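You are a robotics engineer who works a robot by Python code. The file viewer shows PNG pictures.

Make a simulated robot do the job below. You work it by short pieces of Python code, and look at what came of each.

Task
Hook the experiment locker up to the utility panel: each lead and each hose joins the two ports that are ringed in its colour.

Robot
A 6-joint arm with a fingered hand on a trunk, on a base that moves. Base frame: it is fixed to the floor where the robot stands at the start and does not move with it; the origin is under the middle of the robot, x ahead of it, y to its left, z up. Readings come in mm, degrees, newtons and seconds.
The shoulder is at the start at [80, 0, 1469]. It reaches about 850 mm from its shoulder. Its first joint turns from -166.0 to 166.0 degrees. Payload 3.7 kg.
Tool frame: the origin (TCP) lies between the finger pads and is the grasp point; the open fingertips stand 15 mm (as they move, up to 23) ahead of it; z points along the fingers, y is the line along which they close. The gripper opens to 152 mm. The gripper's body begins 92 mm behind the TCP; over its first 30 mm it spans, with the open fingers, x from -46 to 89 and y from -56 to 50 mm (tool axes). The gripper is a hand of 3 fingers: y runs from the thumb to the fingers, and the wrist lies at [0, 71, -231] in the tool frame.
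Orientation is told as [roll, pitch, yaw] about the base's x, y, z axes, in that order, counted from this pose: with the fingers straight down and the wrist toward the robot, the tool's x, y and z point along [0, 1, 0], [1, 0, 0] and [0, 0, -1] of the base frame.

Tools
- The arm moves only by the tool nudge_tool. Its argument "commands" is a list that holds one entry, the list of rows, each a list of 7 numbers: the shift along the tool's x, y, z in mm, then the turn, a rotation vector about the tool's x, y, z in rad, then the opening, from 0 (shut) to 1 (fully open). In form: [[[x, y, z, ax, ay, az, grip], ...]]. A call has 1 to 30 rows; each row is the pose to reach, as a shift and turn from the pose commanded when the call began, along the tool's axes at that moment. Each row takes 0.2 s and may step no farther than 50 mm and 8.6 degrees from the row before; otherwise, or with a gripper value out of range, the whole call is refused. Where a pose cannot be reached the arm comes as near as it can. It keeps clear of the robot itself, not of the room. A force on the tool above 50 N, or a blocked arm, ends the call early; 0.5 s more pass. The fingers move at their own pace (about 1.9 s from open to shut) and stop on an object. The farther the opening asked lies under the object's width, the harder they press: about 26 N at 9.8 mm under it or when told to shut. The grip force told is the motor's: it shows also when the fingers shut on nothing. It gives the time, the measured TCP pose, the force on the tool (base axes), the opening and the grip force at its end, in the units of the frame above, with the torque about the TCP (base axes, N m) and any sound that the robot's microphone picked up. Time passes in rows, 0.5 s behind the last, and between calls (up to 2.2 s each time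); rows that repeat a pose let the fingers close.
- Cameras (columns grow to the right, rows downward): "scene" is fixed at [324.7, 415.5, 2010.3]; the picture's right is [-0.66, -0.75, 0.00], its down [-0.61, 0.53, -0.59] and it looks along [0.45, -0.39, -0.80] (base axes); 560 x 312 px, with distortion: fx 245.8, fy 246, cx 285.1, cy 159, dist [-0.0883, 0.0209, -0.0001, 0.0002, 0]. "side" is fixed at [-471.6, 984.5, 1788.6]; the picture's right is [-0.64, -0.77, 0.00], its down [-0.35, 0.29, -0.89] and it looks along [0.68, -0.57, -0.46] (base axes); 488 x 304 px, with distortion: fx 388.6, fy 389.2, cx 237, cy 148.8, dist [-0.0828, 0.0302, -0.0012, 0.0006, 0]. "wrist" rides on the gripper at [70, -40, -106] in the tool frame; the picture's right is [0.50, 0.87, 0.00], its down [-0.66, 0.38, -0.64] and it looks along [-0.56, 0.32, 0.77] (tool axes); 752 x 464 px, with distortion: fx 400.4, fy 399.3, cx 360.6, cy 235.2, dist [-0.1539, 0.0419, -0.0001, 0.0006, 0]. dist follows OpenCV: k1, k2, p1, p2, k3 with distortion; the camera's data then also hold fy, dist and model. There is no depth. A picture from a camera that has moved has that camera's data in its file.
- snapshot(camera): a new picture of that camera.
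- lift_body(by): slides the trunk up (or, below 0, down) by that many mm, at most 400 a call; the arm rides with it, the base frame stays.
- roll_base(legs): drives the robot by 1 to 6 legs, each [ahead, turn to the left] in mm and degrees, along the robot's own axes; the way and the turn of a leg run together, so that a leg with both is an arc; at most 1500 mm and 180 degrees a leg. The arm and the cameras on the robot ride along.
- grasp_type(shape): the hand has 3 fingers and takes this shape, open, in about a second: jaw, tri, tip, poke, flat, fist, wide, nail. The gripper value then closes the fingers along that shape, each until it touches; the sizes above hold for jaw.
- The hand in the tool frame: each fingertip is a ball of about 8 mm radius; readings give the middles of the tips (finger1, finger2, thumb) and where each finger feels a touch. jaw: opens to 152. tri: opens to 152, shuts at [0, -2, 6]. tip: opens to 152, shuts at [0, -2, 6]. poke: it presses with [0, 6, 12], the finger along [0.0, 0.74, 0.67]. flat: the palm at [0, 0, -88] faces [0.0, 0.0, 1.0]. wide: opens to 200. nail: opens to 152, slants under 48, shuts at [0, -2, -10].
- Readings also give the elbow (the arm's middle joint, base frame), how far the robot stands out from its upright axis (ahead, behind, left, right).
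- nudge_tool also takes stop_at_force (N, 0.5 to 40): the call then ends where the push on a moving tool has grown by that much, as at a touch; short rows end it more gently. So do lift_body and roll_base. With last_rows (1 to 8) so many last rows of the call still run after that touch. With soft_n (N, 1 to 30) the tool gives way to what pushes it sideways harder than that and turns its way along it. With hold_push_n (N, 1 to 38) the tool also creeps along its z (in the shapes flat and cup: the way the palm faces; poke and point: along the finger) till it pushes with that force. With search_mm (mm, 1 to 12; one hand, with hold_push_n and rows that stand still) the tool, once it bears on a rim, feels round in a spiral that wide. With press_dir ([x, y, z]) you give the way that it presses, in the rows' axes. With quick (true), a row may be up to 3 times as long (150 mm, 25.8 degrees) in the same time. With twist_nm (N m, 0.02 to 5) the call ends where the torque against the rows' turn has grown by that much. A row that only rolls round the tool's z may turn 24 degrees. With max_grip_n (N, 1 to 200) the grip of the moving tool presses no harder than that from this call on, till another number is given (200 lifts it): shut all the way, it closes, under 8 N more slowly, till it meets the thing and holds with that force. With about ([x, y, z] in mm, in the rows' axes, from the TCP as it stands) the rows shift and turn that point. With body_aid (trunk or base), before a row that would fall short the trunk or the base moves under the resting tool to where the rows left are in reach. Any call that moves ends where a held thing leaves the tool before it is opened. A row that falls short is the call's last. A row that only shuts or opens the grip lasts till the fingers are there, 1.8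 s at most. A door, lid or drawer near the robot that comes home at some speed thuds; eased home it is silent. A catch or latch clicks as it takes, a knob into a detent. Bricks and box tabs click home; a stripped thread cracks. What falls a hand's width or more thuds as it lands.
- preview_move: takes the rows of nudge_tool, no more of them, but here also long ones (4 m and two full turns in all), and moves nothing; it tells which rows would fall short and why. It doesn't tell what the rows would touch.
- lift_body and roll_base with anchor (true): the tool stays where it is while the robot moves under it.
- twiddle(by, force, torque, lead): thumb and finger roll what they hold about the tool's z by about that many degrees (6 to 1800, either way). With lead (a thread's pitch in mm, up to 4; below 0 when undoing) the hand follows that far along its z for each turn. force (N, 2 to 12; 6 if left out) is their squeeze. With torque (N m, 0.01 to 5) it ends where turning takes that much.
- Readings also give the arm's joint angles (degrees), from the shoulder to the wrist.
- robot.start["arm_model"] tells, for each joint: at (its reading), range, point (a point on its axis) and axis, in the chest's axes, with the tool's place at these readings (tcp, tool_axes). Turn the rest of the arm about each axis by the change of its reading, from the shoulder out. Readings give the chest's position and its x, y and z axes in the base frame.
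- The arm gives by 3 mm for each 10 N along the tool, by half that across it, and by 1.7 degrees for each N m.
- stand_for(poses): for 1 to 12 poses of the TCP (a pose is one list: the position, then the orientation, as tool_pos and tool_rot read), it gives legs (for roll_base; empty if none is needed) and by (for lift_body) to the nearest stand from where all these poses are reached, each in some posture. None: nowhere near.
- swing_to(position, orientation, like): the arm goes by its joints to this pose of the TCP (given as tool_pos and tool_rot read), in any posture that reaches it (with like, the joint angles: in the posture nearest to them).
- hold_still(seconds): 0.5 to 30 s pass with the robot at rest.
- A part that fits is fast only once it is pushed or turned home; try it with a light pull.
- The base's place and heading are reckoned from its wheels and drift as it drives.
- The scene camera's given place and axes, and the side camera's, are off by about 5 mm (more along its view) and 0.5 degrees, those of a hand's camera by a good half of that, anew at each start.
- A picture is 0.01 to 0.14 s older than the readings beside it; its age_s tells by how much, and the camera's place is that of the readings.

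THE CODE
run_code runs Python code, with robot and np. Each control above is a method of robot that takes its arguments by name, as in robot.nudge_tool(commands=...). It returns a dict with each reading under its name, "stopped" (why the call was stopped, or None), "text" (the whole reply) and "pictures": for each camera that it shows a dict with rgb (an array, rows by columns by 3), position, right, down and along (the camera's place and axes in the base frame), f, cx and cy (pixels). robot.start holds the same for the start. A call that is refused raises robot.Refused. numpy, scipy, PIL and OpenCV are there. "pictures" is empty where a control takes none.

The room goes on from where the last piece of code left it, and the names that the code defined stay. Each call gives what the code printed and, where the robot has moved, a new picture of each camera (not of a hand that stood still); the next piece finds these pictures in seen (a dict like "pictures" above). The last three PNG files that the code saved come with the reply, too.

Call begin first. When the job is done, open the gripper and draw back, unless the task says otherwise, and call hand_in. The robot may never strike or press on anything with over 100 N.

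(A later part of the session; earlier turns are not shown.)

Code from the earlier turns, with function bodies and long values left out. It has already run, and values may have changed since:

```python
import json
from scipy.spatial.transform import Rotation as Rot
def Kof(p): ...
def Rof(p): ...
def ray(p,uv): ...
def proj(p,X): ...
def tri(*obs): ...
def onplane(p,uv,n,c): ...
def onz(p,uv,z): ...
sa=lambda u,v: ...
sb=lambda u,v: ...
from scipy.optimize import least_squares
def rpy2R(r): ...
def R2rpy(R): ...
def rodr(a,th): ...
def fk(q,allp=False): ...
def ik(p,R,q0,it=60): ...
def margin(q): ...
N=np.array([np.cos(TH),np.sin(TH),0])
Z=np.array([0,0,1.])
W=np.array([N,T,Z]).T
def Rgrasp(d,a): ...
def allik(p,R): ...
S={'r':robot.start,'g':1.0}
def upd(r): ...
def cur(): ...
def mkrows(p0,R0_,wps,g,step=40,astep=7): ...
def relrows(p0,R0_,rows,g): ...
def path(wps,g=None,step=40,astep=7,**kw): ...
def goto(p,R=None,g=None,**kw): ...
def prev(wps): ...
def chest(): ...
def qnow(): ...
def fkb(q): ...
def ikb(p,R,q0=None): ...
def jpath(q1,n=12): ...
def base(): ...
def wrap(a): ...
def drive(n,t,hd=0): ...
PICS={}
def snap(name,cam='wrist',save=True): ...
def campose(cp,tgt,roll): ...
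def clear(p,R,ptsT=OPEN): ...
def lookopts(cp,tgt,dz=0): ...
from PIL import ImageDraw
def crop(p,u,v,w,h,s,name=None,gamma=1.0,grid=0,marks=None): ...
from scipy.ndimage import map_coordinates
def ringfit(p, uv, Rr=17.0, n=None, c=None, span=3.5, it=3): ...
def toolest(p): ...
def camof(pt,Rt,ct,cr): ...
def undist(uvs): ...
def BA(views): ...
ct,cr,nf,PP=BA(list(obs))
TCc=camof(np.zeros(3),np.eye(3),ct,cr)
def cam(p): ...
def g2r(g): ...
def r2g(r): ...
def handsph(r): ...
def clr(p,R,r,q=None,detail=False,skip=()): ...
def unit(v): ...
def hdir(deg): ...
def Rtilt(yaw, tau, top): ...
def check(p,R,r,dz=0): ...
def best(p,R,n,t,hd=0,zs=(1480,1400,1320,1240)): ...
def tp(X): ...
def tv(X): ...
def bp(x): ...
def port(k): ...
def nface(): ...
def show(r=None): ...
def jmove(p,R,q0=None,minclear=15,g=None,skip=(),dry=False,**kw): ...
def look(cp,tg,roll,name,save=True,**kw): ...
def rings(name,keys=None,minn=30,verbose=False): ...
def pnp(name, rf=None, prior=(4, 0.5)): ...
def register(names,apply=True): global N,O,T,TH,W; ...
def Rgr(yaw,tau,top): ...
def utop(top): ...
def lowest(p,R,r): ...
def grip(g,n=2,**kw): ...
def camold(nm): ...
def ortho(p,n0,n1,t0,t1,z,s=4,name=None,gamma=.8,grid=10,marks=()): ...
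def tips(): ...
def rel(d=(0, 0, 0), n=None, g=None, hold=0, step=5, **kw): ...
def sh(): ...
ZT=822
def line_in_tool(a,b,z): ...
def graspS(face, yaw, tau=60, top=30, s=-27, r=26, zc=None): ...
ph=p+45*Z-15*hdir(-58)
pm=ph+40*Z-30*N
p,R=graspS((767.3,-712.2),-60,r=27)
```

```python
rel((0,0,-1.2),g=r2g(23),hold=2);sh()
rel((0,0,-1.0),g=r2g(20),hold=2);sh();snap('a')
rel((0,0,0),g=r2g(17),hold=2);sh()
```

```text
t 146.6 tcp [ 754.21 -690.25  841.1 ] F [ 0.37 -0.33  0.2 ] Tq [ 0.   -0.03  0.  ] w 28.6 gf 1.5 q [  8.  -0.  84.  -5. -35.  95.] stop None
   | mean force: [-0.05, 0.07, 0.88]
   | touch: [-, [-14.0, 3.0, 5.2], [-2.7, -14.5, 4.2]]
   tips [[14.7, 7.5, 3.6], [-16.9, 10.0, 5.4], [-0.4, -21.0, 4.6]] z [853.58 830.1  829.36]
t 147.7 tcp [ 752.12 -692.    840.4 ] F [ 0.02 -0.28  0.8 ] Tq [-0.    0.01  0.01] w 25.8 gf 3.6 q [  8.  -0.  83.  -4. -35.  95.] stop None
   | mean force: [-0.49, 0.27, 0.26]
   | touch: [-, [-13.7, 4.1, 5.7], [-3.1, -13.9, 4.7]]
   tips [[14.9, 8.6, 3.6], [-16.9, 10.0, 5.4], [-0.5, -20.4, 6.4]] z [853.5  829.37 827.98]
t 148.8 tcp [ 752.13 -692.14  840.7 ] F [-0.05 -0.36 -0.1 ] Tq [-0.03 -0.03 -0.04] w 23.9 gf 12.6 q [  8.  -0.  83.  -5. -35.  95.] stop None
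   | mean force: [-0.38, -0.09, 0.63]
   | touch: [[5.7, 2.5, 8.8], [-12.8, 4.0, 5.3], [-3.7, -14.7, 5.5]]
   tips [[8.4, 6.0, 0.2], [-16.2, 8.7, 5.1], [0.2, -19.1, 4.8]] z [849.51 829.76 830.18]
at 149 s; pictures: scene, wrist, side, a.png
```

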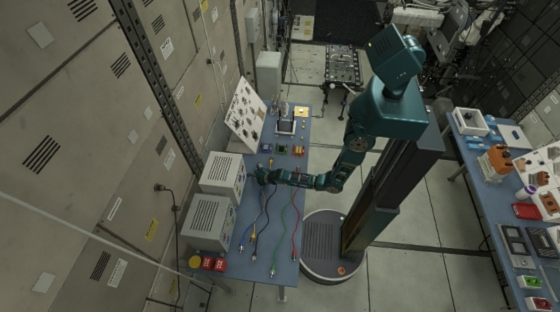

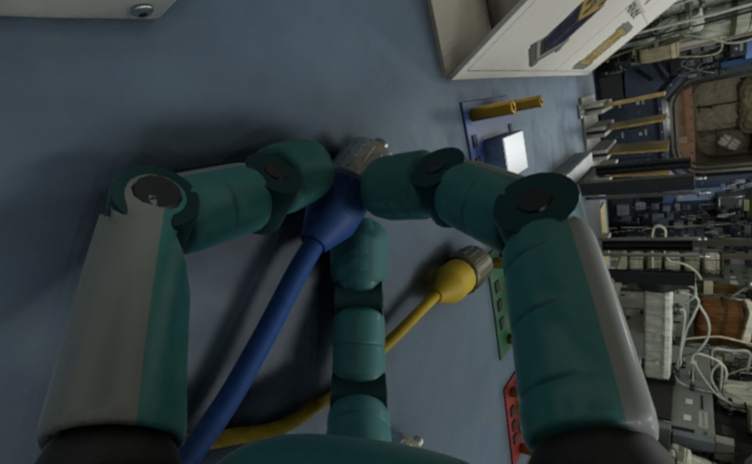

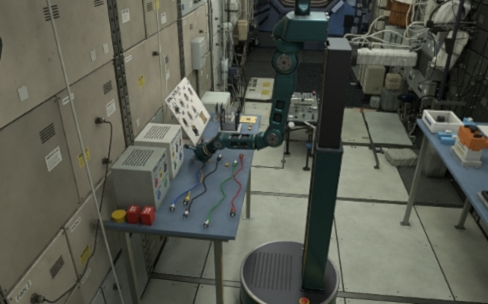

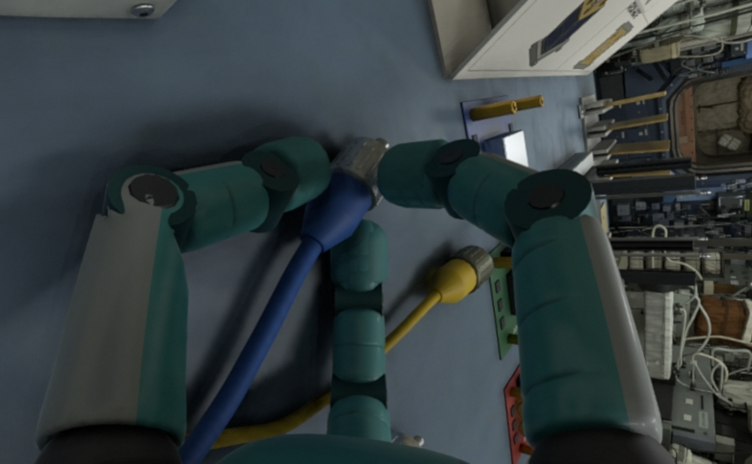

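```python
rel((0,0,0),g=r2g(14),hold=2);sh()
r=rel((0,0,15),step=2.5,hold=2);sh();snap('a')
if not r['stopped']: r=rel((0,0,25),step=5,hold=2);sh()
```

```text
t 149.9 tcp [ 754.79 -691.7   841.9 ] F [-0.93 -1.04  4.2 ] Tq [-0.13 -0.04 -0.02] w 23.2 gf 26.2 q [  8.  -0.  83.  -5. -34.  95.] stop None
   | mean force: [0.46, -0.34, 2.51]
   | touch: [[4.9, 1.6, 9.2], [-12.7, 3.6, 4.2], [-2.2, -14.6, 5.5]]
   tips [[7.9, 4.0, 0.9], [-15.2, 9.2, 4.8], [-0.1, -17.9, 4.1]] z [849.15 832.09 832.01]
t 152.0 tcp [ 753.18 -690.66  856.5 ] F [ 0.28  0.02 -0.8 ] Tq [-0.02 -0.02 -0.04] w 22.7 gf 18.2 q [  8.  -1.  88.  -4. -38.  95.] stop None
   | mean force: [0.24, 0.09, -0.16]
   | touch: [[3.1, 0.6, 7.0], [-12.7, 4.3, 4.8], [-2.3, -14.0, 4.6]]
   tips [[5.4, 2.2, 0.5], [-15.2, 9.2, 4.8], [-0.4, -19.5, 5.4]] z [861.26 846.68 845.06]
t 153.9 tcp [ 753.43 -691.43  881.  ] F [-0.46  0.68 -1.1 ] Tq [-0.03 -0.01 -0.03] w 22.9 gf 18.6 q [  8.  -1.  93.  -4. -44.  94.] stop None
   | mean force: [-0.19, -0.03, -0.75]
   | touch: [[2.6, -0.9, 4.5], [-12.6, 3.2, 4.7], [-1.5, -14.3, 5.3]]
   tips [[5.9, 4.5, 0.3], [-15.2, 9.2, 4.8], [-0.4, -19.5, 5.4]] z [887.23 871.21 869.52]
at 154 s; pictures: scene, wrist, side, a.png
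```

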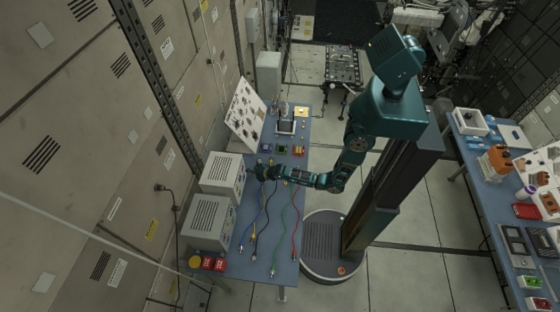

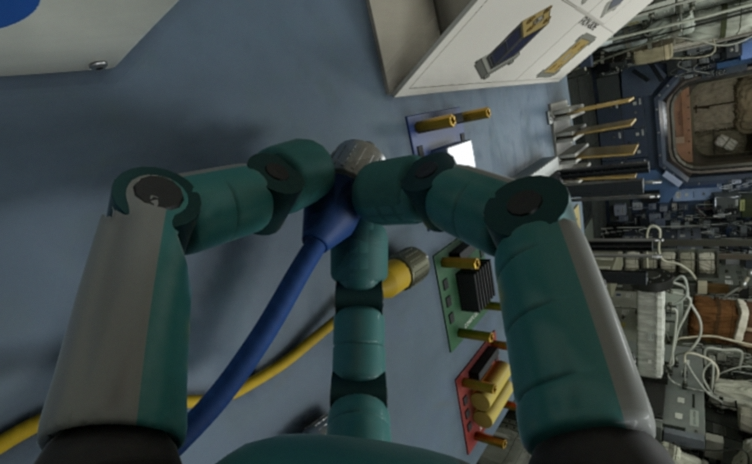

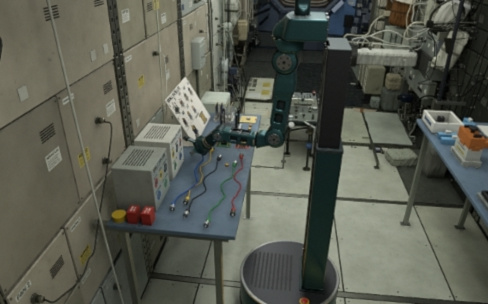

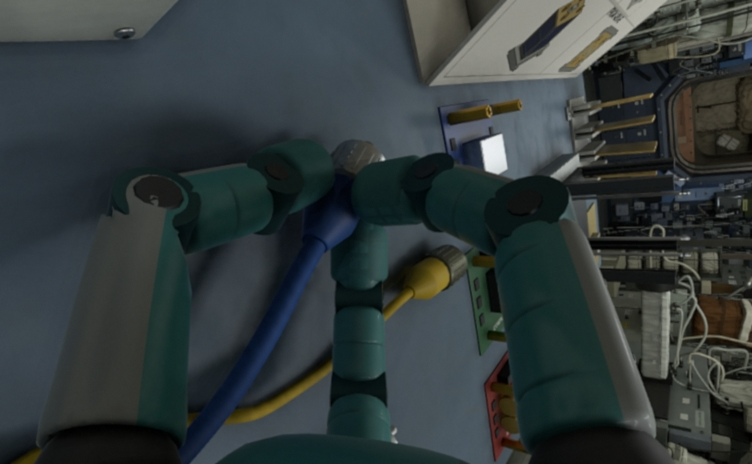

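```python
snap('h0',save=False);crop(PICS['h0'],345,200,130,150,8,'a.png',0.6,10)
```

```text
at 154 s; pictures: a.png
```

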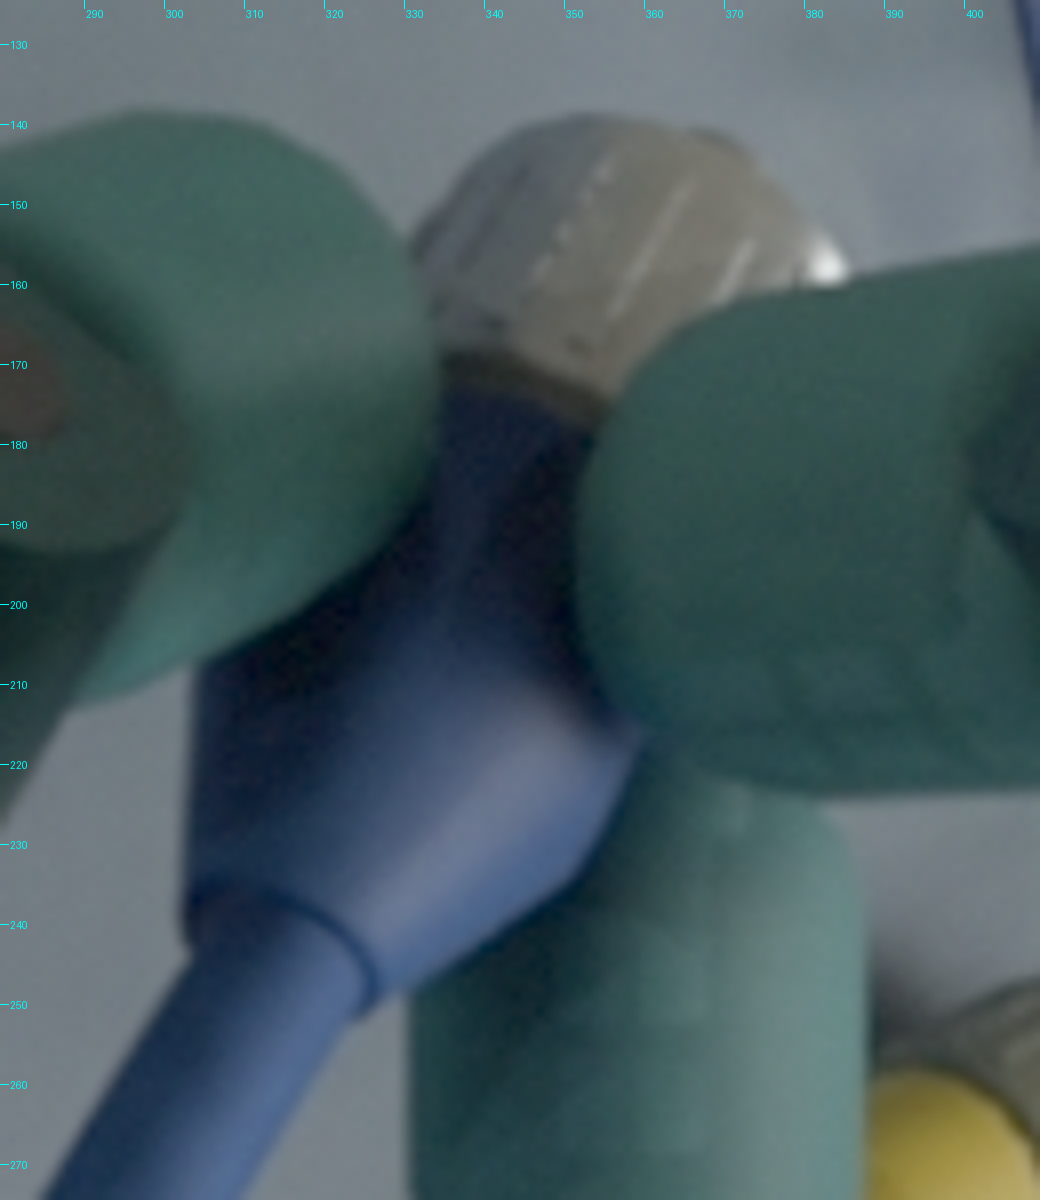

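```python
from scipy.ndimage import gaussian_filter
DIM=dict(Lp=10.,rp=3.5,rc=11.,Lc=19.,rb=9.3,Lb=32.,Lt=45.,re=4.0,ch=1.0)
def profile(D):
    ch=D['ch']
    return [(D['Lp'],D['rp']-.5),(D['Lp']-.6,D['rp']),(0,D['rp']),(0,D['rc']-ch),(-ch,D['rc']),(-D['Lc']+ch,D['rc']),(-D['Lc'],D['rc']-ch),(-D['Lc'],D['rb']),(-D['Lb'],D['rb']),(-D['Lt'],D['re'])]
def inside(s,r,pr,tol):
    ss=np.array([p[0] for p in pr])[::-1]+np.arange(len(pr))*1e-6;rr=np.array([p[1] for p in pr])[::-1]
    f=lambda x:np.interp(x,ss,rr,left=-1,right=-1)
    return r<np.minimum(f(s-tol),f(s+tol))-tol
def frame(a):
    e1=unit(np.cross(a,[0.3,0.5,0.1]));return e1,np.cross(a,e1)
def sil_angles(F,a,o,s0,r0,s1,r1):
    e1,e2=frame(a);k=(r1-r0)/(s1-s0);v=F+a*s0-o
    A,B=v@e1,v@e2;Cc=-(r0-k*(v@a));m=np.hypot(A,B)
    if abs(Cc)>=m:return []
    ph=np.arctan2(B,A);dl=np.arccos(Cc/m);return [ph+dl,ph-dl]
def samples(F,a,o,D):
    pr=profile(D);out=[]
    for i,n in ((1,4),(4,9),(7,6),(8,7)):
        for j in (0,1):
            for f in (np.arange(n)+.5)/n: out.append(('s',i,j,f))
    for i in (0,3,4,5,7,9):
        for th in np.linspace(0,2*np.pi,{0:12,9:14}.get(i,36),endpoint=False): out.append(('c',i,th,0))
    return out
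def pts3(sm,F,a,o,D):
    pr=profile(D);e1,e2=frame(a);X=[];Tn=[];cache={}
    for k,i,j,f in sm:
        if k=='s':
            if i not in cache:cache[i]=sil_angles(F,a,o,*pr[i],*pr[i+1])
            if not cache[i]:X.append([np.nan]*3);Tn.append([np.nan]*3);continue
            th=cache[i][j];u=np.cos(th)*e1+np.sin(th)*e2;A=F+a*pr[i][0]+u*pr[i][1];B=F+a*pr[i+1][0]+u*pr[i+1][1]
            X.append(A+(B-A)*f);Tn.append(unit(B-A))
        else:
            u=np.cos(j)*e1+np.sin(j)*e2;X.append(F+a*pr[i][0]+u*pr[i][1]);Tn.append(np.cross(a,u))
    return np.array(X),np.array(Tn)
def visible(sm,X,F,a,o,D,caps):
    pr=profile(D);vis=np.isfinite(X[:,0]);Xs=np.nan_to_num(X)
    d=o-Xs;L=np.linalg.norm(d,axis=1);d/=L[:,None];ts=np.arange(0.5,60,0.5)
    P=Xs[:,None]+d[:,None]*ts[None,:,None];s=(P-F)@a;r=np.linalg.norm(P-F-s[...,None]*a,axis=2)
    vis&=~inside(s,r,pr,0.12).any(1)
    # circles 0,3,4,5 count only where they are the outline
    Pb=Xs[:,None]-d[:,None]*ts[None,:,None];s=(Pb-F)@a;r=np.linalg.norm(Pb-F-s[...,None]*a,axis=2);behind=inside(s,r,pr,0.12).any(1)
    for n,(k,i,j,f) in enumerate(sm):
        if k=='c' and i in(0,3,4,5) and behind[n]:vis[n]=False
    for c,rad in caps:
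        t=np.maximum(((c-Xs)*d).sum(1),-2);vis&=np.linalg.norm(Xs+d*t[:,None]-c,axis=1)>rad
    return vis
def fingercaps(tipsT):
    out=[]
    for t in np.array(tipsT):
        u=unit([t[0],t[1],0]);b=t+u*17+[0,0,-8]
        out+=[(t+(b-t)*f,11.0) for f in np.linspace(0,1,6)];k=t+u*33+[0,0,-44];out+=[(b+(k-b)*f,11.5) for f in np.linspace(0,1,8)]
    return out
def fitplug(c,F,a,D,caps=(),extra=None,free=(),its=(5,4,3,2,2),name=None,zoom=7,gamma=.65,bad=None):
    F=np.array(F,float);a=unit(a);o=c['position'];D=dict(D);img=gaussian_filter(np.sqrt(c['rgb'].astype(float)),(0.6,0.6,0))
    for w in its:
        sm=samples(F,a,o,D);X,Tn=pts3(sm,F,a,o,D);v=visible(sm,X,F,a,o,D,caps);sm=[s for s,k in zip(sm,v) if k];X,Tn=X[v],Tn[v]
        U=proj(c,X);t2=proj(c,X+Tn*.2)-U;t2/=np.linalg.norm(t2,axis=1)[:,None];n2=np.c_[-t2[:,1],t2[:,0]]
        ds=np.arange(-w-1,w+1.01,0.25);V=0
        for lat in(-1,0,1):
            G=U[:,None]+n2[:,None]*ds[None,:,None]+t2[:,None]*lat
            V=V+np.stack([map_coordinates(img[...,k],[G[...,1],G[...,0]],order=1,mode='nearest') for k in range(3)],-1)/3
        g=np.linalg.norm(V[:,8:]-V[:,:-8],axis=2);dm=ds[4:-4];j=(g*np.exp(-.5*(dm/(w*.9))**2)).argmax(1)
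        for _ in range(4):
            jl=np.maximum(j-1,0);jr=np.minimum(j+1,len(dm)-1);ii=np.arange(len(j));j=np.where(g[ii,jl]>g[ii,j],jl,np.where(g[ii,jr]>g[ii,j],jr,j))
        st=g[np.arange(len(j)),j];ok=(st>0.45)&(j>0)&(j<len(dm)-1);E=U+n2*dm[j][:,None]
        if bad is not None: ok&=~np.array([bad(e) for e in E])
        sm2=[s for s,k in zip(sm,ok) if k];E2,n22=E[ok],n2[ok];wt=np.minimum(st[ok]/1.5,1);e1,e2=frame(a);F0,a0,D0=F.copy(),a.copy(),dict(D)
        def unp(x):
            Dn=dict(D0)
            for i,k in enumerate(free):Dn[k]=D0[k]+x[5+i]
            return F0+x[:3],unit(a0+np.radians(x[3])*e1+np.radians(x[4])*e2),Dn
        def res(x):
            Fn,an,Dn=unp(x);Xn,_=pts3(sm2,Fn,an,o,Dn);r=np.nan_to_num(((proj(c,np.nan_to_num(Xn))-E2)*n22).sum(1)*np.isfinite(Xn[:,0]))*wt/0.5
            r=np.sign(r)*np.sqrt(np.log1p(r*r/2)*2)
            return np.r_[r,extra(Fn,an) if extra else [],x[:3]/10,x[3:5]/20,x[5:]/2]
        s=least_squares(res,np.zeros(5+len(free)));F,a,D=unp(s.x)
    sd=np.sqrt(np.diag(np.linalg.inv(s.jac.T@s.jac)))
    if name:
        sm=samples(F,a,o,D);X,_=pts3(sm,F,a,o,D);v=visible(sm,X,F,a,o,D,caps);U=proj(c,X[v]);m=proj(c,F-a*17)[0];sc=400*75/np.linalg.norm(F-o)*.75
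        im=crop(c,m[0],m[1],int(sc),int(sc),max(2,int(900/sc)),None,gamma,10,U);d=ImageDraw.Draw(im);z=max(2,int(900/sc));x0,y0=int(m[0]-int(sc)/2),int(m[1]-int(sc)/2)
        for e in E2:X_,Y_=(e[0]-x0+.5)*z,(e[1]-y0+.5)*z;d.ellipse([X_-1,Y_-1,X_+1,Y_+1],fill='yellow')
        im.save(name)
    return F,a,D,dict(n=len(sm2),rms=float(np.sqrt(np.mean(s.fun[:len(sm2)]**2))),sd=sd)
ontab=lambda F,a:np.array([(F[2]-832.5)/.2,a[2]/.03])
allfree=('Lp','rp','rc','Lc','rb','Lb','Lt','re')
for nm,c,f,yaw,sv in [('blue',cam('g1'),(808,-718),-78,'a.png'),('blue',cam('g0'),(796.5,-716),-84,None),('yel',cam('g0'),(693,-784),-93,'b.png'),('red',camold('v6'),(532,-733),-87,'c.png'),('grn',camold('v6'),(551,-648),-95,None),('blk',camold('v6'),(638,-698),-95,None),('yel',cam('g2'),(695,-786),-93,None)]:
    D=dict(DIM);D['rp']={'blue':3.5,'yel':4.2,'red':5,'grn':3.5,'blk':2.5}[nm]
    F,a,D,info=fitplug(c,bp([*f,832.5]),hdir(yaw),D,extra=ontab,free=allfree,name=sv);print(nm,tp(F),tv(a),{k:round(float(v),1) for k,v in D.items()},info['n'],round(info['rms'],2))
```

```text
blue [ 808.05 -717.16  832.5 ] [ 0.19 -0.98  0.01] {'Lp': 9.1, 'rp': 3.5, 'rc': 11.1, 'Lc': 18.8, 'rb': 8.8, 'Lb': 32.2, 'Lt': 44.0, 're': 4.5, 'ch': 1.0} 82 0.96
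blue [ 797.01 -715.79  832.5 ] [ 0.08 -1.    0.  ] {'Lp': 9.0, 'rp': 3.8, 'rc': 11.1, 'Lc': 19.1, 'rb': 9.3, 'Lb': 32.4, 'Lt': 44.4, 're': 4.2, 'ch': 1.0} 75 0.46
yel [ 694.75 -783.85  832.5 ] [-0.03 -1.    0.  ] {'Lp': 9.9, 'rp': 4.0, 'rc': 11.0, 'Lc': 18.9, 'rb': 9.5, 'Lb': 32.3, 'Lt': 44.1, 're': 3.4, 'ch': 1.0} 99 0.74
red [ 532.01 -731.16  832.5 ] [ 0.06 -1.    0.03] {'Lp': 10.4, 'rp': 2.7, 'rc': 10.9, 'Lc': 18.9, 'rb': 9.2, 'Lb': 32.0, 'Lt': 44.1, 're': 3.7, 'ch': 1.0} 112 0.61
grn [ 551.7  -647.39  832.5 ] [-0.05 -1.   -0.02] {'Lp': 10.4, 'rp': 2.4, 'rc': 10.5, 'Lc': 18.1, 'rb': 9.4, 'Lb': 31.8, 'Lt': 43.2, 're': 4.2, 'ch': 1.0} 110 0.72
blk [ 637.93 -696.63  832.5 ] [-0.08 -1.   -0.03] {'Lp': 10.7, 'rp': 0.9, 'rc': 11.3, 'Lc': 18.3, 'rb': 9.0, 'Lb': 31.9, 'Lt': 43.1, 're': 3.8, 'ch': 1.0} 117 0.63
yel [ 695.82 -784.72  832.5 ] [-0.02 -1.    0.01] {'Lp': 10.3, 'rp': 2.8, 'rc': 10.9, 'Lc': 19.1, 'rb': 9.6, 'Lb': 32.4, 'Lt': 44.0, 're': 3.6, 'ch': 1.0} 114 0.57
at 154 s; pictures: a.png, b.png, c.png
```

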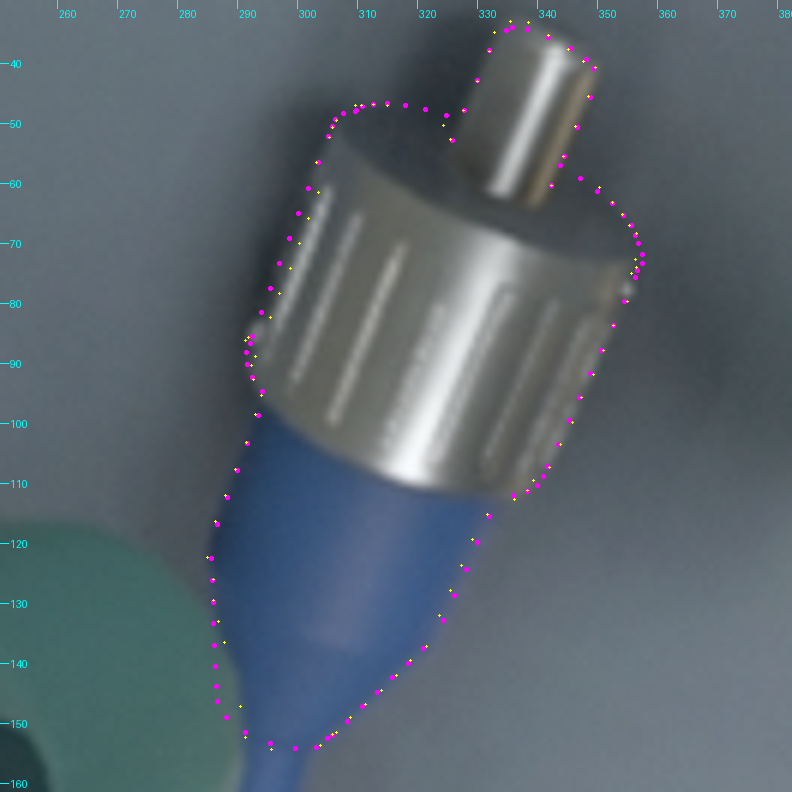

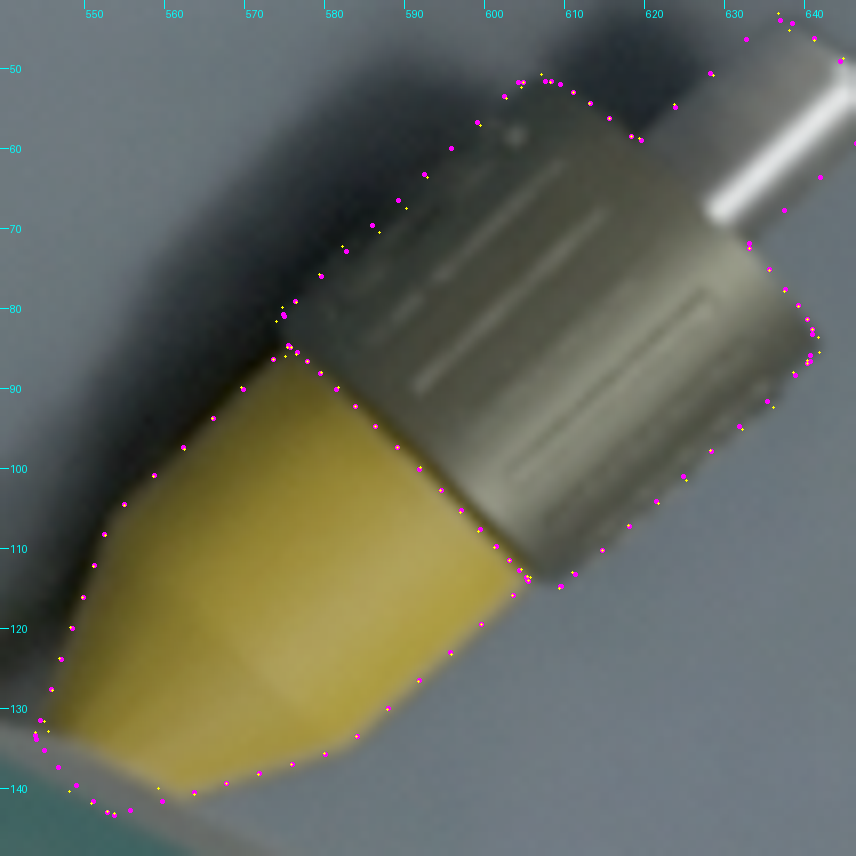

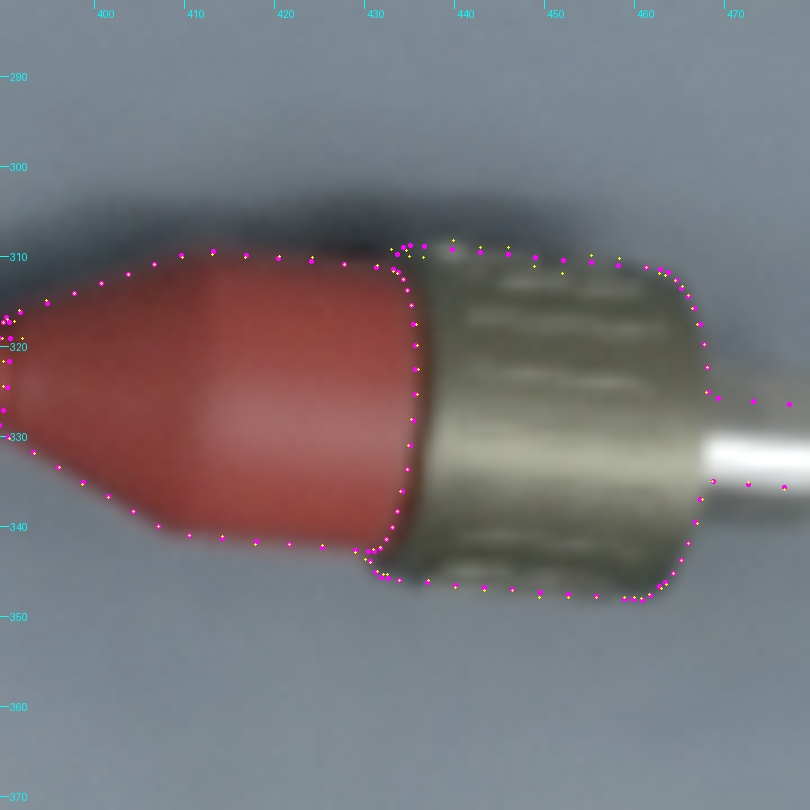

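```python
DIM.update(Lp=10.,rc=11.,Lc=19.,rb=9.4,Lb=32.2,Lt=44.)
DM={k:dict(DIM,rp=rp,re=re) for k,rp,re in[('b',3.5,4.2),('g',3.5,4.2),('k',2.5,3.8),('y',4.2,3.5),('r',5,3.7)]}
import re as _re
def touches(r=None):
    r=r or S['r']
    for l in r['text'].split('\n'):
        if l.startswith('touch'):
            return [np.array(json.loads(x)) for x in _re.findall(r'\[[-\d., ]+\]',l[6:].strip()[1:-1])]
    return []
def inhand(name,col,F0,a0,sv='a.png',its=(7,5,4,3,2,2),usetouch=True,**kw):
    c=dict(TCc);c['rgb']=PICS[name]['rgb'];tc=touches()
    ex=(lambda F,a:np.array([(np.linalg.norm(np.cross(t-F,a))-9.5)/1.0 for t in tc])) if usetouch and tc else None
    F,a,D,info=fitplug(c,F0,a0,DM[col],caps=fingercaps(S['r']['fingertips']),extra=ex,its=its,name=sv,**kw)
    print('F',F,'a',a,'off z',round(np.degrees(np.arccos(a[2])),1),'toward',round(np.degrees(np.arctan2(a[1],a[0]))),info,'touch s,r',[(round(float((t-F)@a),1),round(float(np.linalg.norm(np.cross(t-F,a))),1)) for t in tc])
    return F,a
for tilt in (12,20,28):
    a0=np.sin(np.radians(tilt))*utop(30)+[0,0,np.cos(np.radians(tilt))];F0=np.array([-7,-5.3,4.8])+a0*28
    F,a=inhand('h0','b',F0,a0,sv=f'f{tilt}.png')
```

```text
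F [ 0.17  0.51 29.51] a [0.22 0.19 0.96] off z 16.9 toward 42 {'n': 31, 'rms': 0.7816993463505086, 'sd': array([0.3 , 0.18, 0.75, 0.57, 0.35])} touch s,r [(-23.7, 8.5), (-26.0, 10.5), (-26.4, 10.6)]
F [ 1.27  0.31 27.86] a [0.29 0.22 0.93] off z 21.1 toward 37 {'n': 46, 'rms': 0.812825593112517, 'sd': array([0.19, 0.11, 0.41, 0.35, 0.18])} touch s,r [(-21.7, 8.9), (-25.0, 10.7), (-25.0, 10.2)]
F [ 1.27  0.31 27.9 ] a [0.29 0.22 0.93] off z 21.1 toward 37 {'n': 46, 'rms': 0.8188235997980495, 'sd': array([0.19, 0.11, 0.41, 0.35, 0.18])} touch s,r [(-21.7, 8.9), (-25.0, 10.7), (-25.0, 10.2)]
at 154 s; pictures: f12.png, f20.png, f28.png
```

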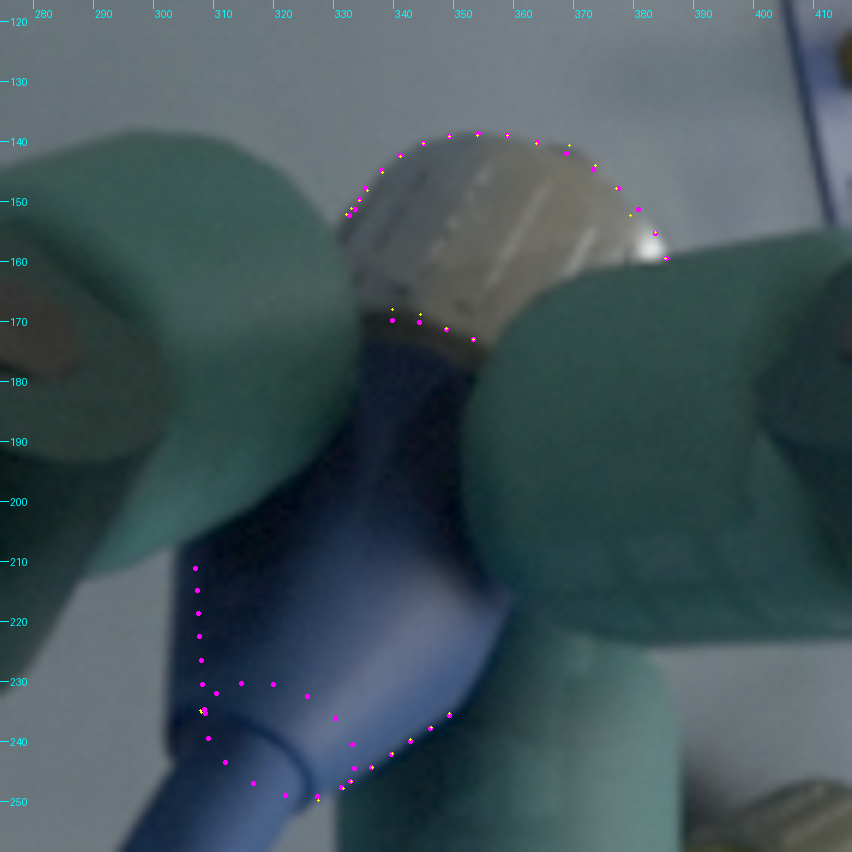

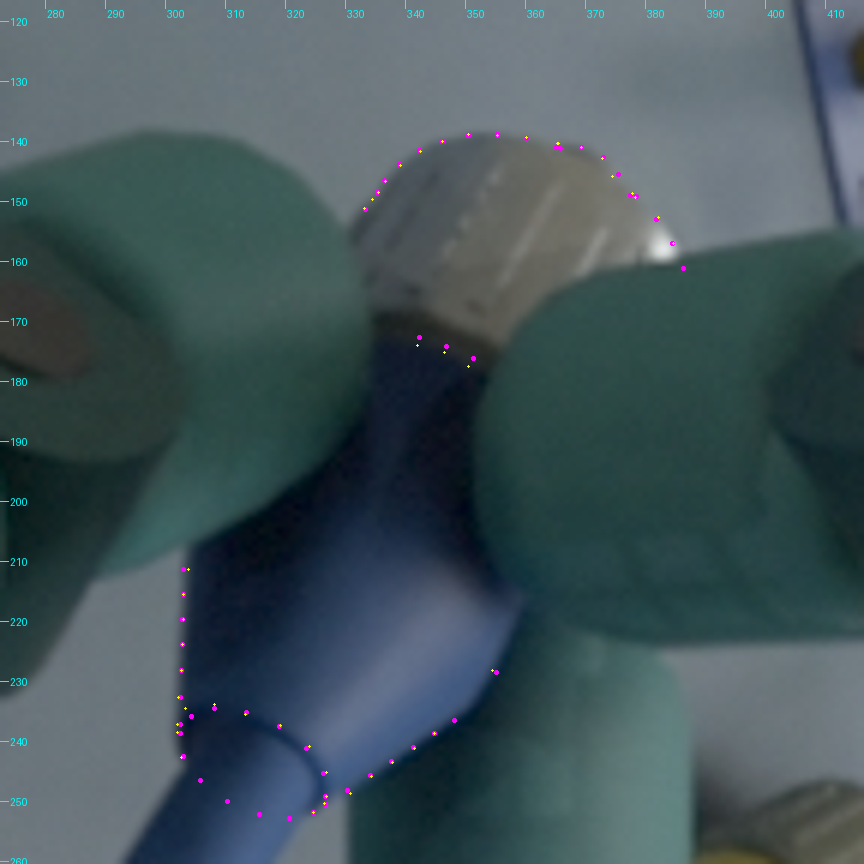

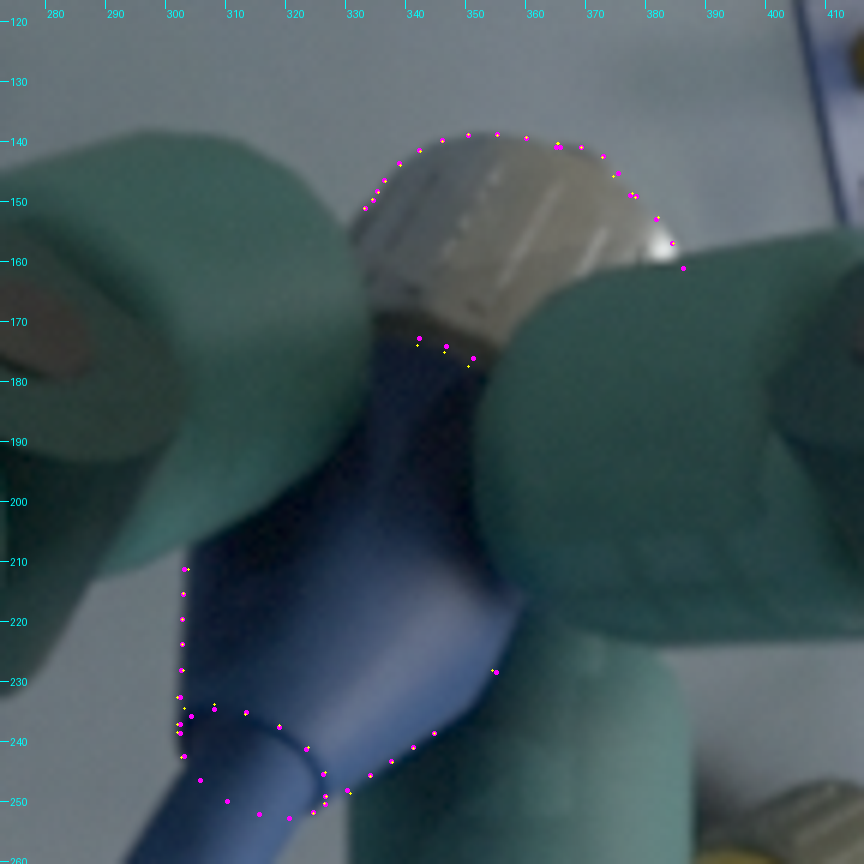

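```python
def Rfor(a,roll=0,top=30,n=None):
    n=nface() if n is None else n
    u=utop(top);u=unit(u-a*(u@a));Mt=np.array([a,u,np.cross(a,u)]).T
    up=Rot.from_rotvec(n*np.radians(roll)).apply(unit(Z-n*(Z@n)));Mw=np.array([n,up,np.cross(n,up)]).T
    return Mw@Mt.T
def prepose(k,F,a,gap,roll=0,top=30):
    R=Rfor(a,roll,top);return port(k)-gap*nface()-R@F,R
H=dict(F=F,a=a)
for gap in (40,0):
    p,R=prepose('Lb',F,a,gap);print(tp(p),clr(p,R,20,ikb(p,R)[0],True),ikb(p,R))
p,R=prepose('Lb',F,a,40)
p0,Rc=cur()
r=path([(p0+10*Z-10*N,Rc),(p+5*Z,R),(p,R)],step=12,astep=5);sh()
snap('i0',save=False);F,a=inhand('i0','b',F,a,its=(4,3,2,2));rings('i0',verbose=True)
```

```text
[ 753.5  -601.66  880.6 ] {'table': (33.7, 15)} (array([ 32.99,  -2.46,   0.  ,  88.76,  55.7 , -79.5 ,  -5.42]), np.float64(0.00013829374691185054))
[ 793.5  -601.49  880.6 ] {'table': (33.7, 15), 'locker': (4.7, 8)} (array([ 28.9 ,   3.39,   0.  ,  82.06,  55.64, -75.64,  -3.78]), np.float64(5.8315058462000465e-05))
t 157.6 tcp [ 754.25 -602.71  880.8 ] F [-0.06 -0.22 -0.4 ] Tq [ 0.01 -0.02  0.02] w 22.7 gf 18.7 q [ 34.  -2.  88.  56. -80.  -6.] stop None
   | touch: [[2.3, 0.3, 4.4], [-12.6, 3.7, 5.2], [-1.6, -14.1, 5.1]]
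   tips [[7.3, 4.4, 0.9], [-15.2, 9.2, 4.8], [-0.3, -17.5, 4.7]] z [888.43 870.8  870.98]
F [ 1.46  0.67 27.88] a [0.3  0.23 0.93] off z 22.2 toward 37 {'n': 44, 'rms': 0.8961096427430516, 'sd': array([0.19, 0.12, 0.43, 0.39, 0.21])} touch s,r [(-21.6, 9.3), (-24.6, 10.8), (-25.4, 10.2)]
i0 Lb 69 20.01 0.04 [ 0.   -0.32 -0.01]
i0 Lr 72 20.04 0.03 [ 0.   -0.32  0.19]
at 158 s; pictures: scene, wrist, side, a.png
```

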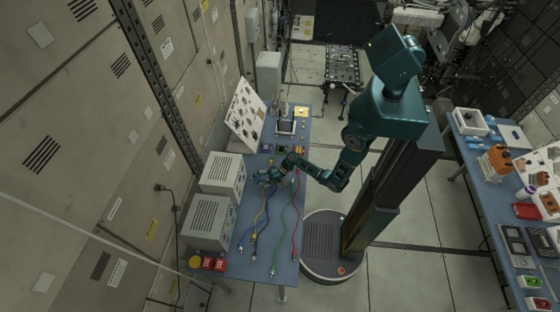

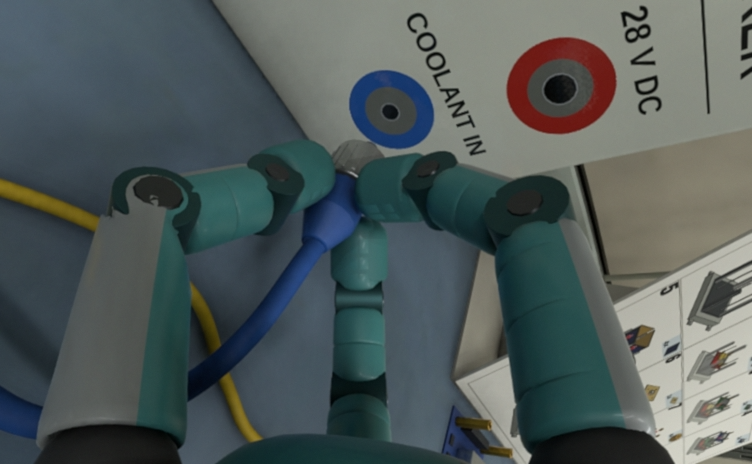

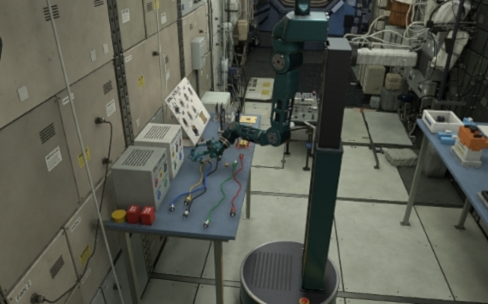

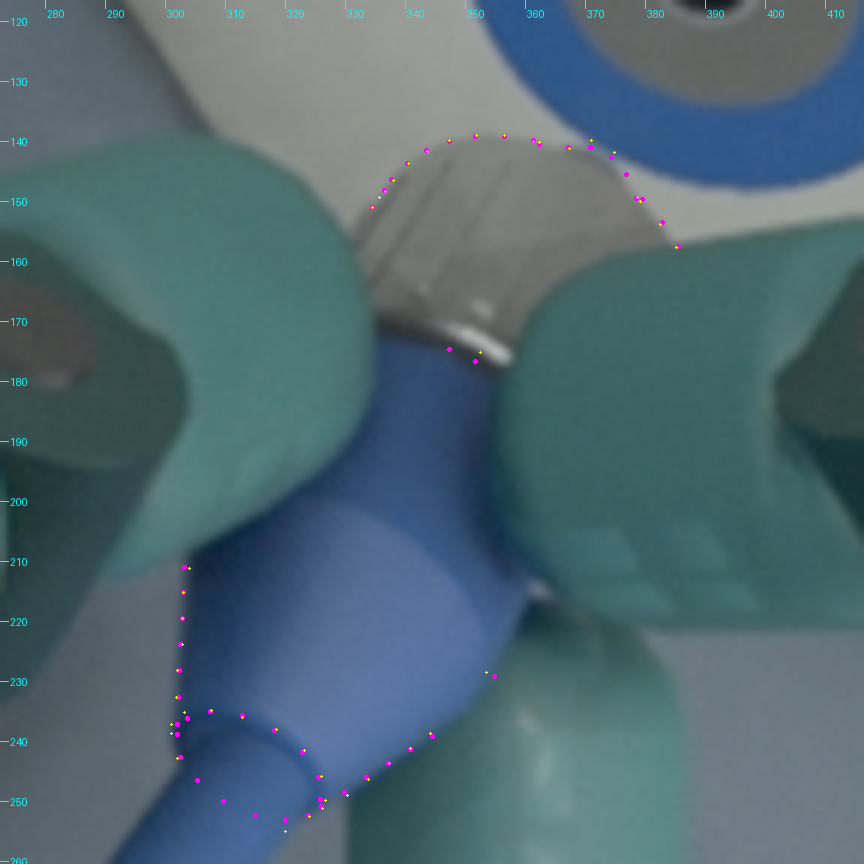

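```python
def aim(name,k,F,a,minn=25):
    rf=rings(name,minn=minn);p,R=toolest(PICS[name])
    if rf:
        x,rms,ks=pnp(name,rf,prior=(1.5,0.2));Rx=Rot.from_rotvec(np.radians(W@x[3:])).as_matrix();o=p+R@ct
        R=Rx@R;p=o+W@x[:3]-R@ct
    else: x,ks=None,[]
    Fw=p+R@F;aw=R@a;e=tv(port(k)-Fw);et=tv(port(k)-Fw-10*aw);ang=np.degrees(tv(np.cross(aw,nface())))
    print('rings',ks,'corr',x,'\n face->port',e,' tip->port',et,' turn needed',ang)
    return e,et,ang
def relR(d,ang,about,n=None,g=None,hold=0,step=5,**kw):
    # shift (table axes) and turn (table axes, deg) about a tool point
    if g is None:g=S['g']
    S['g']=g;R=cur()[1];dt=R.T@(W@np.array(d,float));rv=R.T@(W@np.radians(ang));n=n or max(1,int(np.ceil(max(np.linalg.norm(d)/step,np.linalg.norm(ang)/3))));rows=[]
    for i in range(1,n+1):
        Q=Rot.from_rotvec(rv*i/n);rows.append([*map(float,dt*i/n+about-Q.apply(about)),*map(float,rv*i/n),float(g)])
    rows+=[rows[-1]]*hold
    return upd(robot.nudge_tool(commands=[rows],**kw))
e,et,ang=aim('i0','Lb',F,a)
relR(e-[16,0,0],ang,F);sh()
snap('i1',save=False);F,a=inhand('i1','b',F,a,its=(3,2,2));e,et,ang=aim('i1','Lb',F,a)
```

```text
rings ['Lb', 'Lr'] corr [ 0.52 -0.56 -0.07  0.07  0.06  0.19] 
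 face->port [39.08  0.58 -0.5 ]  tip->port [29.09  0.45 -0.68]  turn needed [-0.    1.06 -0.54]
t 159.1 tcp [ 777.85 -599.12  880.6 ] F [ 0.5  -0.04 -0.6 ] Tq [ 0.   -0.03 -0.01] w 22.7 gf 17.9 q [ 30.   1.  85.  55. -77.  -3.] stop None
   | touch: [[2.0, -0.3, 3.9], [-12.7, 4.3, 5.2], [-2.8, -13.8, 5.0]]
   tips [[7.3, 4.4, 0.9], [-15.2, 9.2, 4.8], [-0.3, -17.5, 4.7]] z [888.16 870.55 870.78]
F [ 1.54  0.41 27.58] a [0.29 0.22 0.93] off z 21.6 toward 37 {'n': 47, 'rms': 0.9950784188330136, 'sd': array([0.2 , 0.13, 0.44, 0.39, 0.2 ])} touch s,r [(-22.0, 8.7), (-24.1, 11.7), (-25.4, 9.2)]
rings ['Lb', 'Lr'] corr [-0.12 -0.89 -0.19  0.03  0.1   0.11] 
 face->port [16.23 -1.49  0.63]  tip->port [ 6.24 -1.48  0.74]  turn needed [ 0.   -0.66  0.34]
at 159 s; pictures: scene, wrist, side, a.png
```

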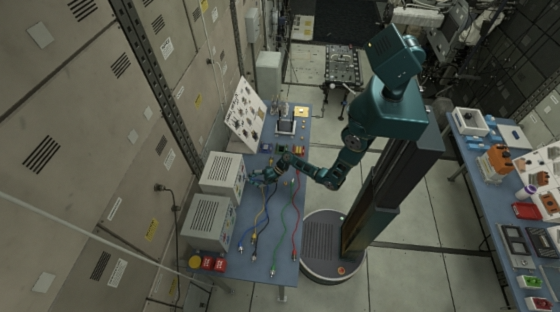

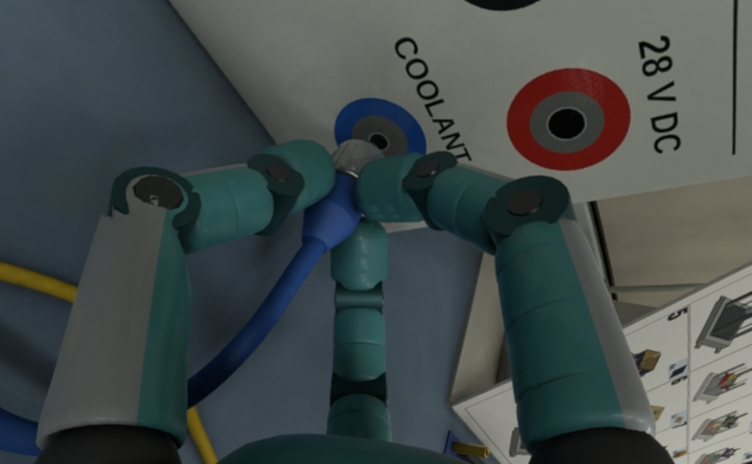

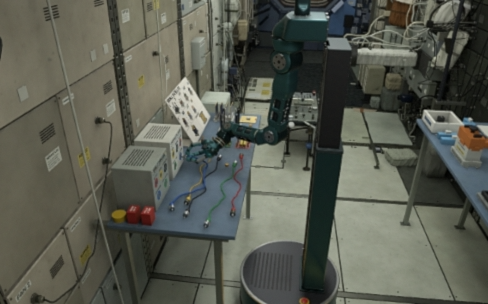

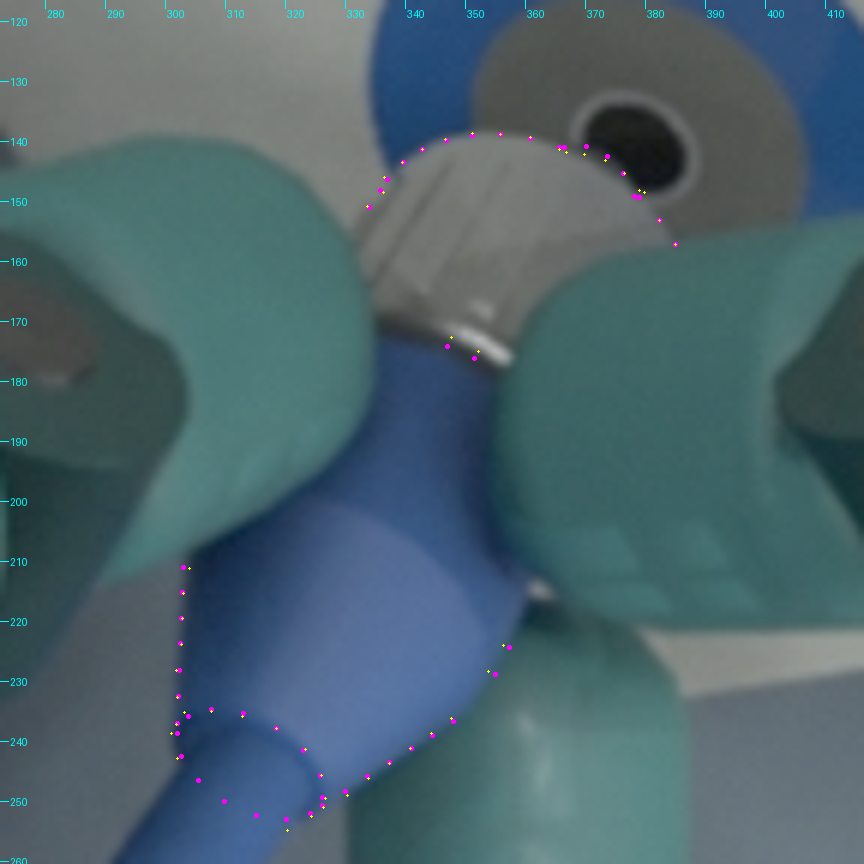

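```python
rel((3,-1.4,0.6),step=2,hold=1)
snap('i2',save=False);e,et,ang=aim('i2','Lb',F,a)
rel((1,et[1]*.8,et[2]*.8),step=2,hold=1)
snap('i3',save=False);e,et,ang=aim('i3','Lb',F,a)
r=rel((8,0,0),step=0.8,hold=2,stop_at_force=6);sh()
snap('i4',save=False);F2,a2=inhand('i4','b',F,a,its=(3,2,2));e,et,ang=aim('i4','Lb',F2,a2)
```

```text
rings ['Lr'] corr [ 1.36 -0.8  -0.67  0.01  0.03  0.01] 
 face->port [12.95 -0.02 -0.34]  tip->port [ 2.95  0.02 -0.25]  turn needed [ 0.   -0.55  0.48]
rings ['Lb', 'Lr'] corr [ 0.75 -0.3  -0.49  0.03  0.11  0.17] 
 face->port [13.46  0.79 -0.11]  tip->port [3.46 0.8  0.  ]  turn needed [ 0.   -0.64  0.29]
t 163.7 tcp [ 785.04 -601.12  883.2 ] F [-1.75 -0.45 -0.5 ] Tq [0.01 0.01 0.  ] w 23.2 gf 25.6 q [ 30.   2.  84.  55. -77.  -2.] stop stopped in row 11: the force on the tool changed by as much as was asked; the commanded pose now lies on the row's line, as far along as the tool got
   | touch: [[3.1, 0.3, 5.7], [-12.6, 3.8, 5.1], [-2.3, -14.0, 4.7]]
   | stopped in row 11: the force on the tool changed by as much as was asked; the commanded pose now lies on the row's line, as far along as the tool got
   tips [[6.8, 4.5, 1.4], [-15.0, 8.9, 4.5], [-0.3, -17.5, 4.7]] z [890.21 873.3  873.38]
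F [ 1.18 -0.28 26.93] a [0.28 0.21 0.94] off z 20.4 toward 37 {'n': 48, 'rms': 1.000436035732609, 'sd': array([0.19, 0.13, 0.43, 0.39, 0.2 ])} touch s,r [(-19.2, 9.2), (-23.5, 11.5), (-24.7, 9.3)]
rings ['Lr'] corr [ 1.25 -0.43 -0.77  0.02  0.04  0.02] 
 face->port [ 8.74 -0.6  -1.62]  tip->port [-1.26 -0.64 -1.32]  turn needed [ 0.01 -1.74  0.06]
at 164 s; pictures: scene, wrist, side, a.png
```

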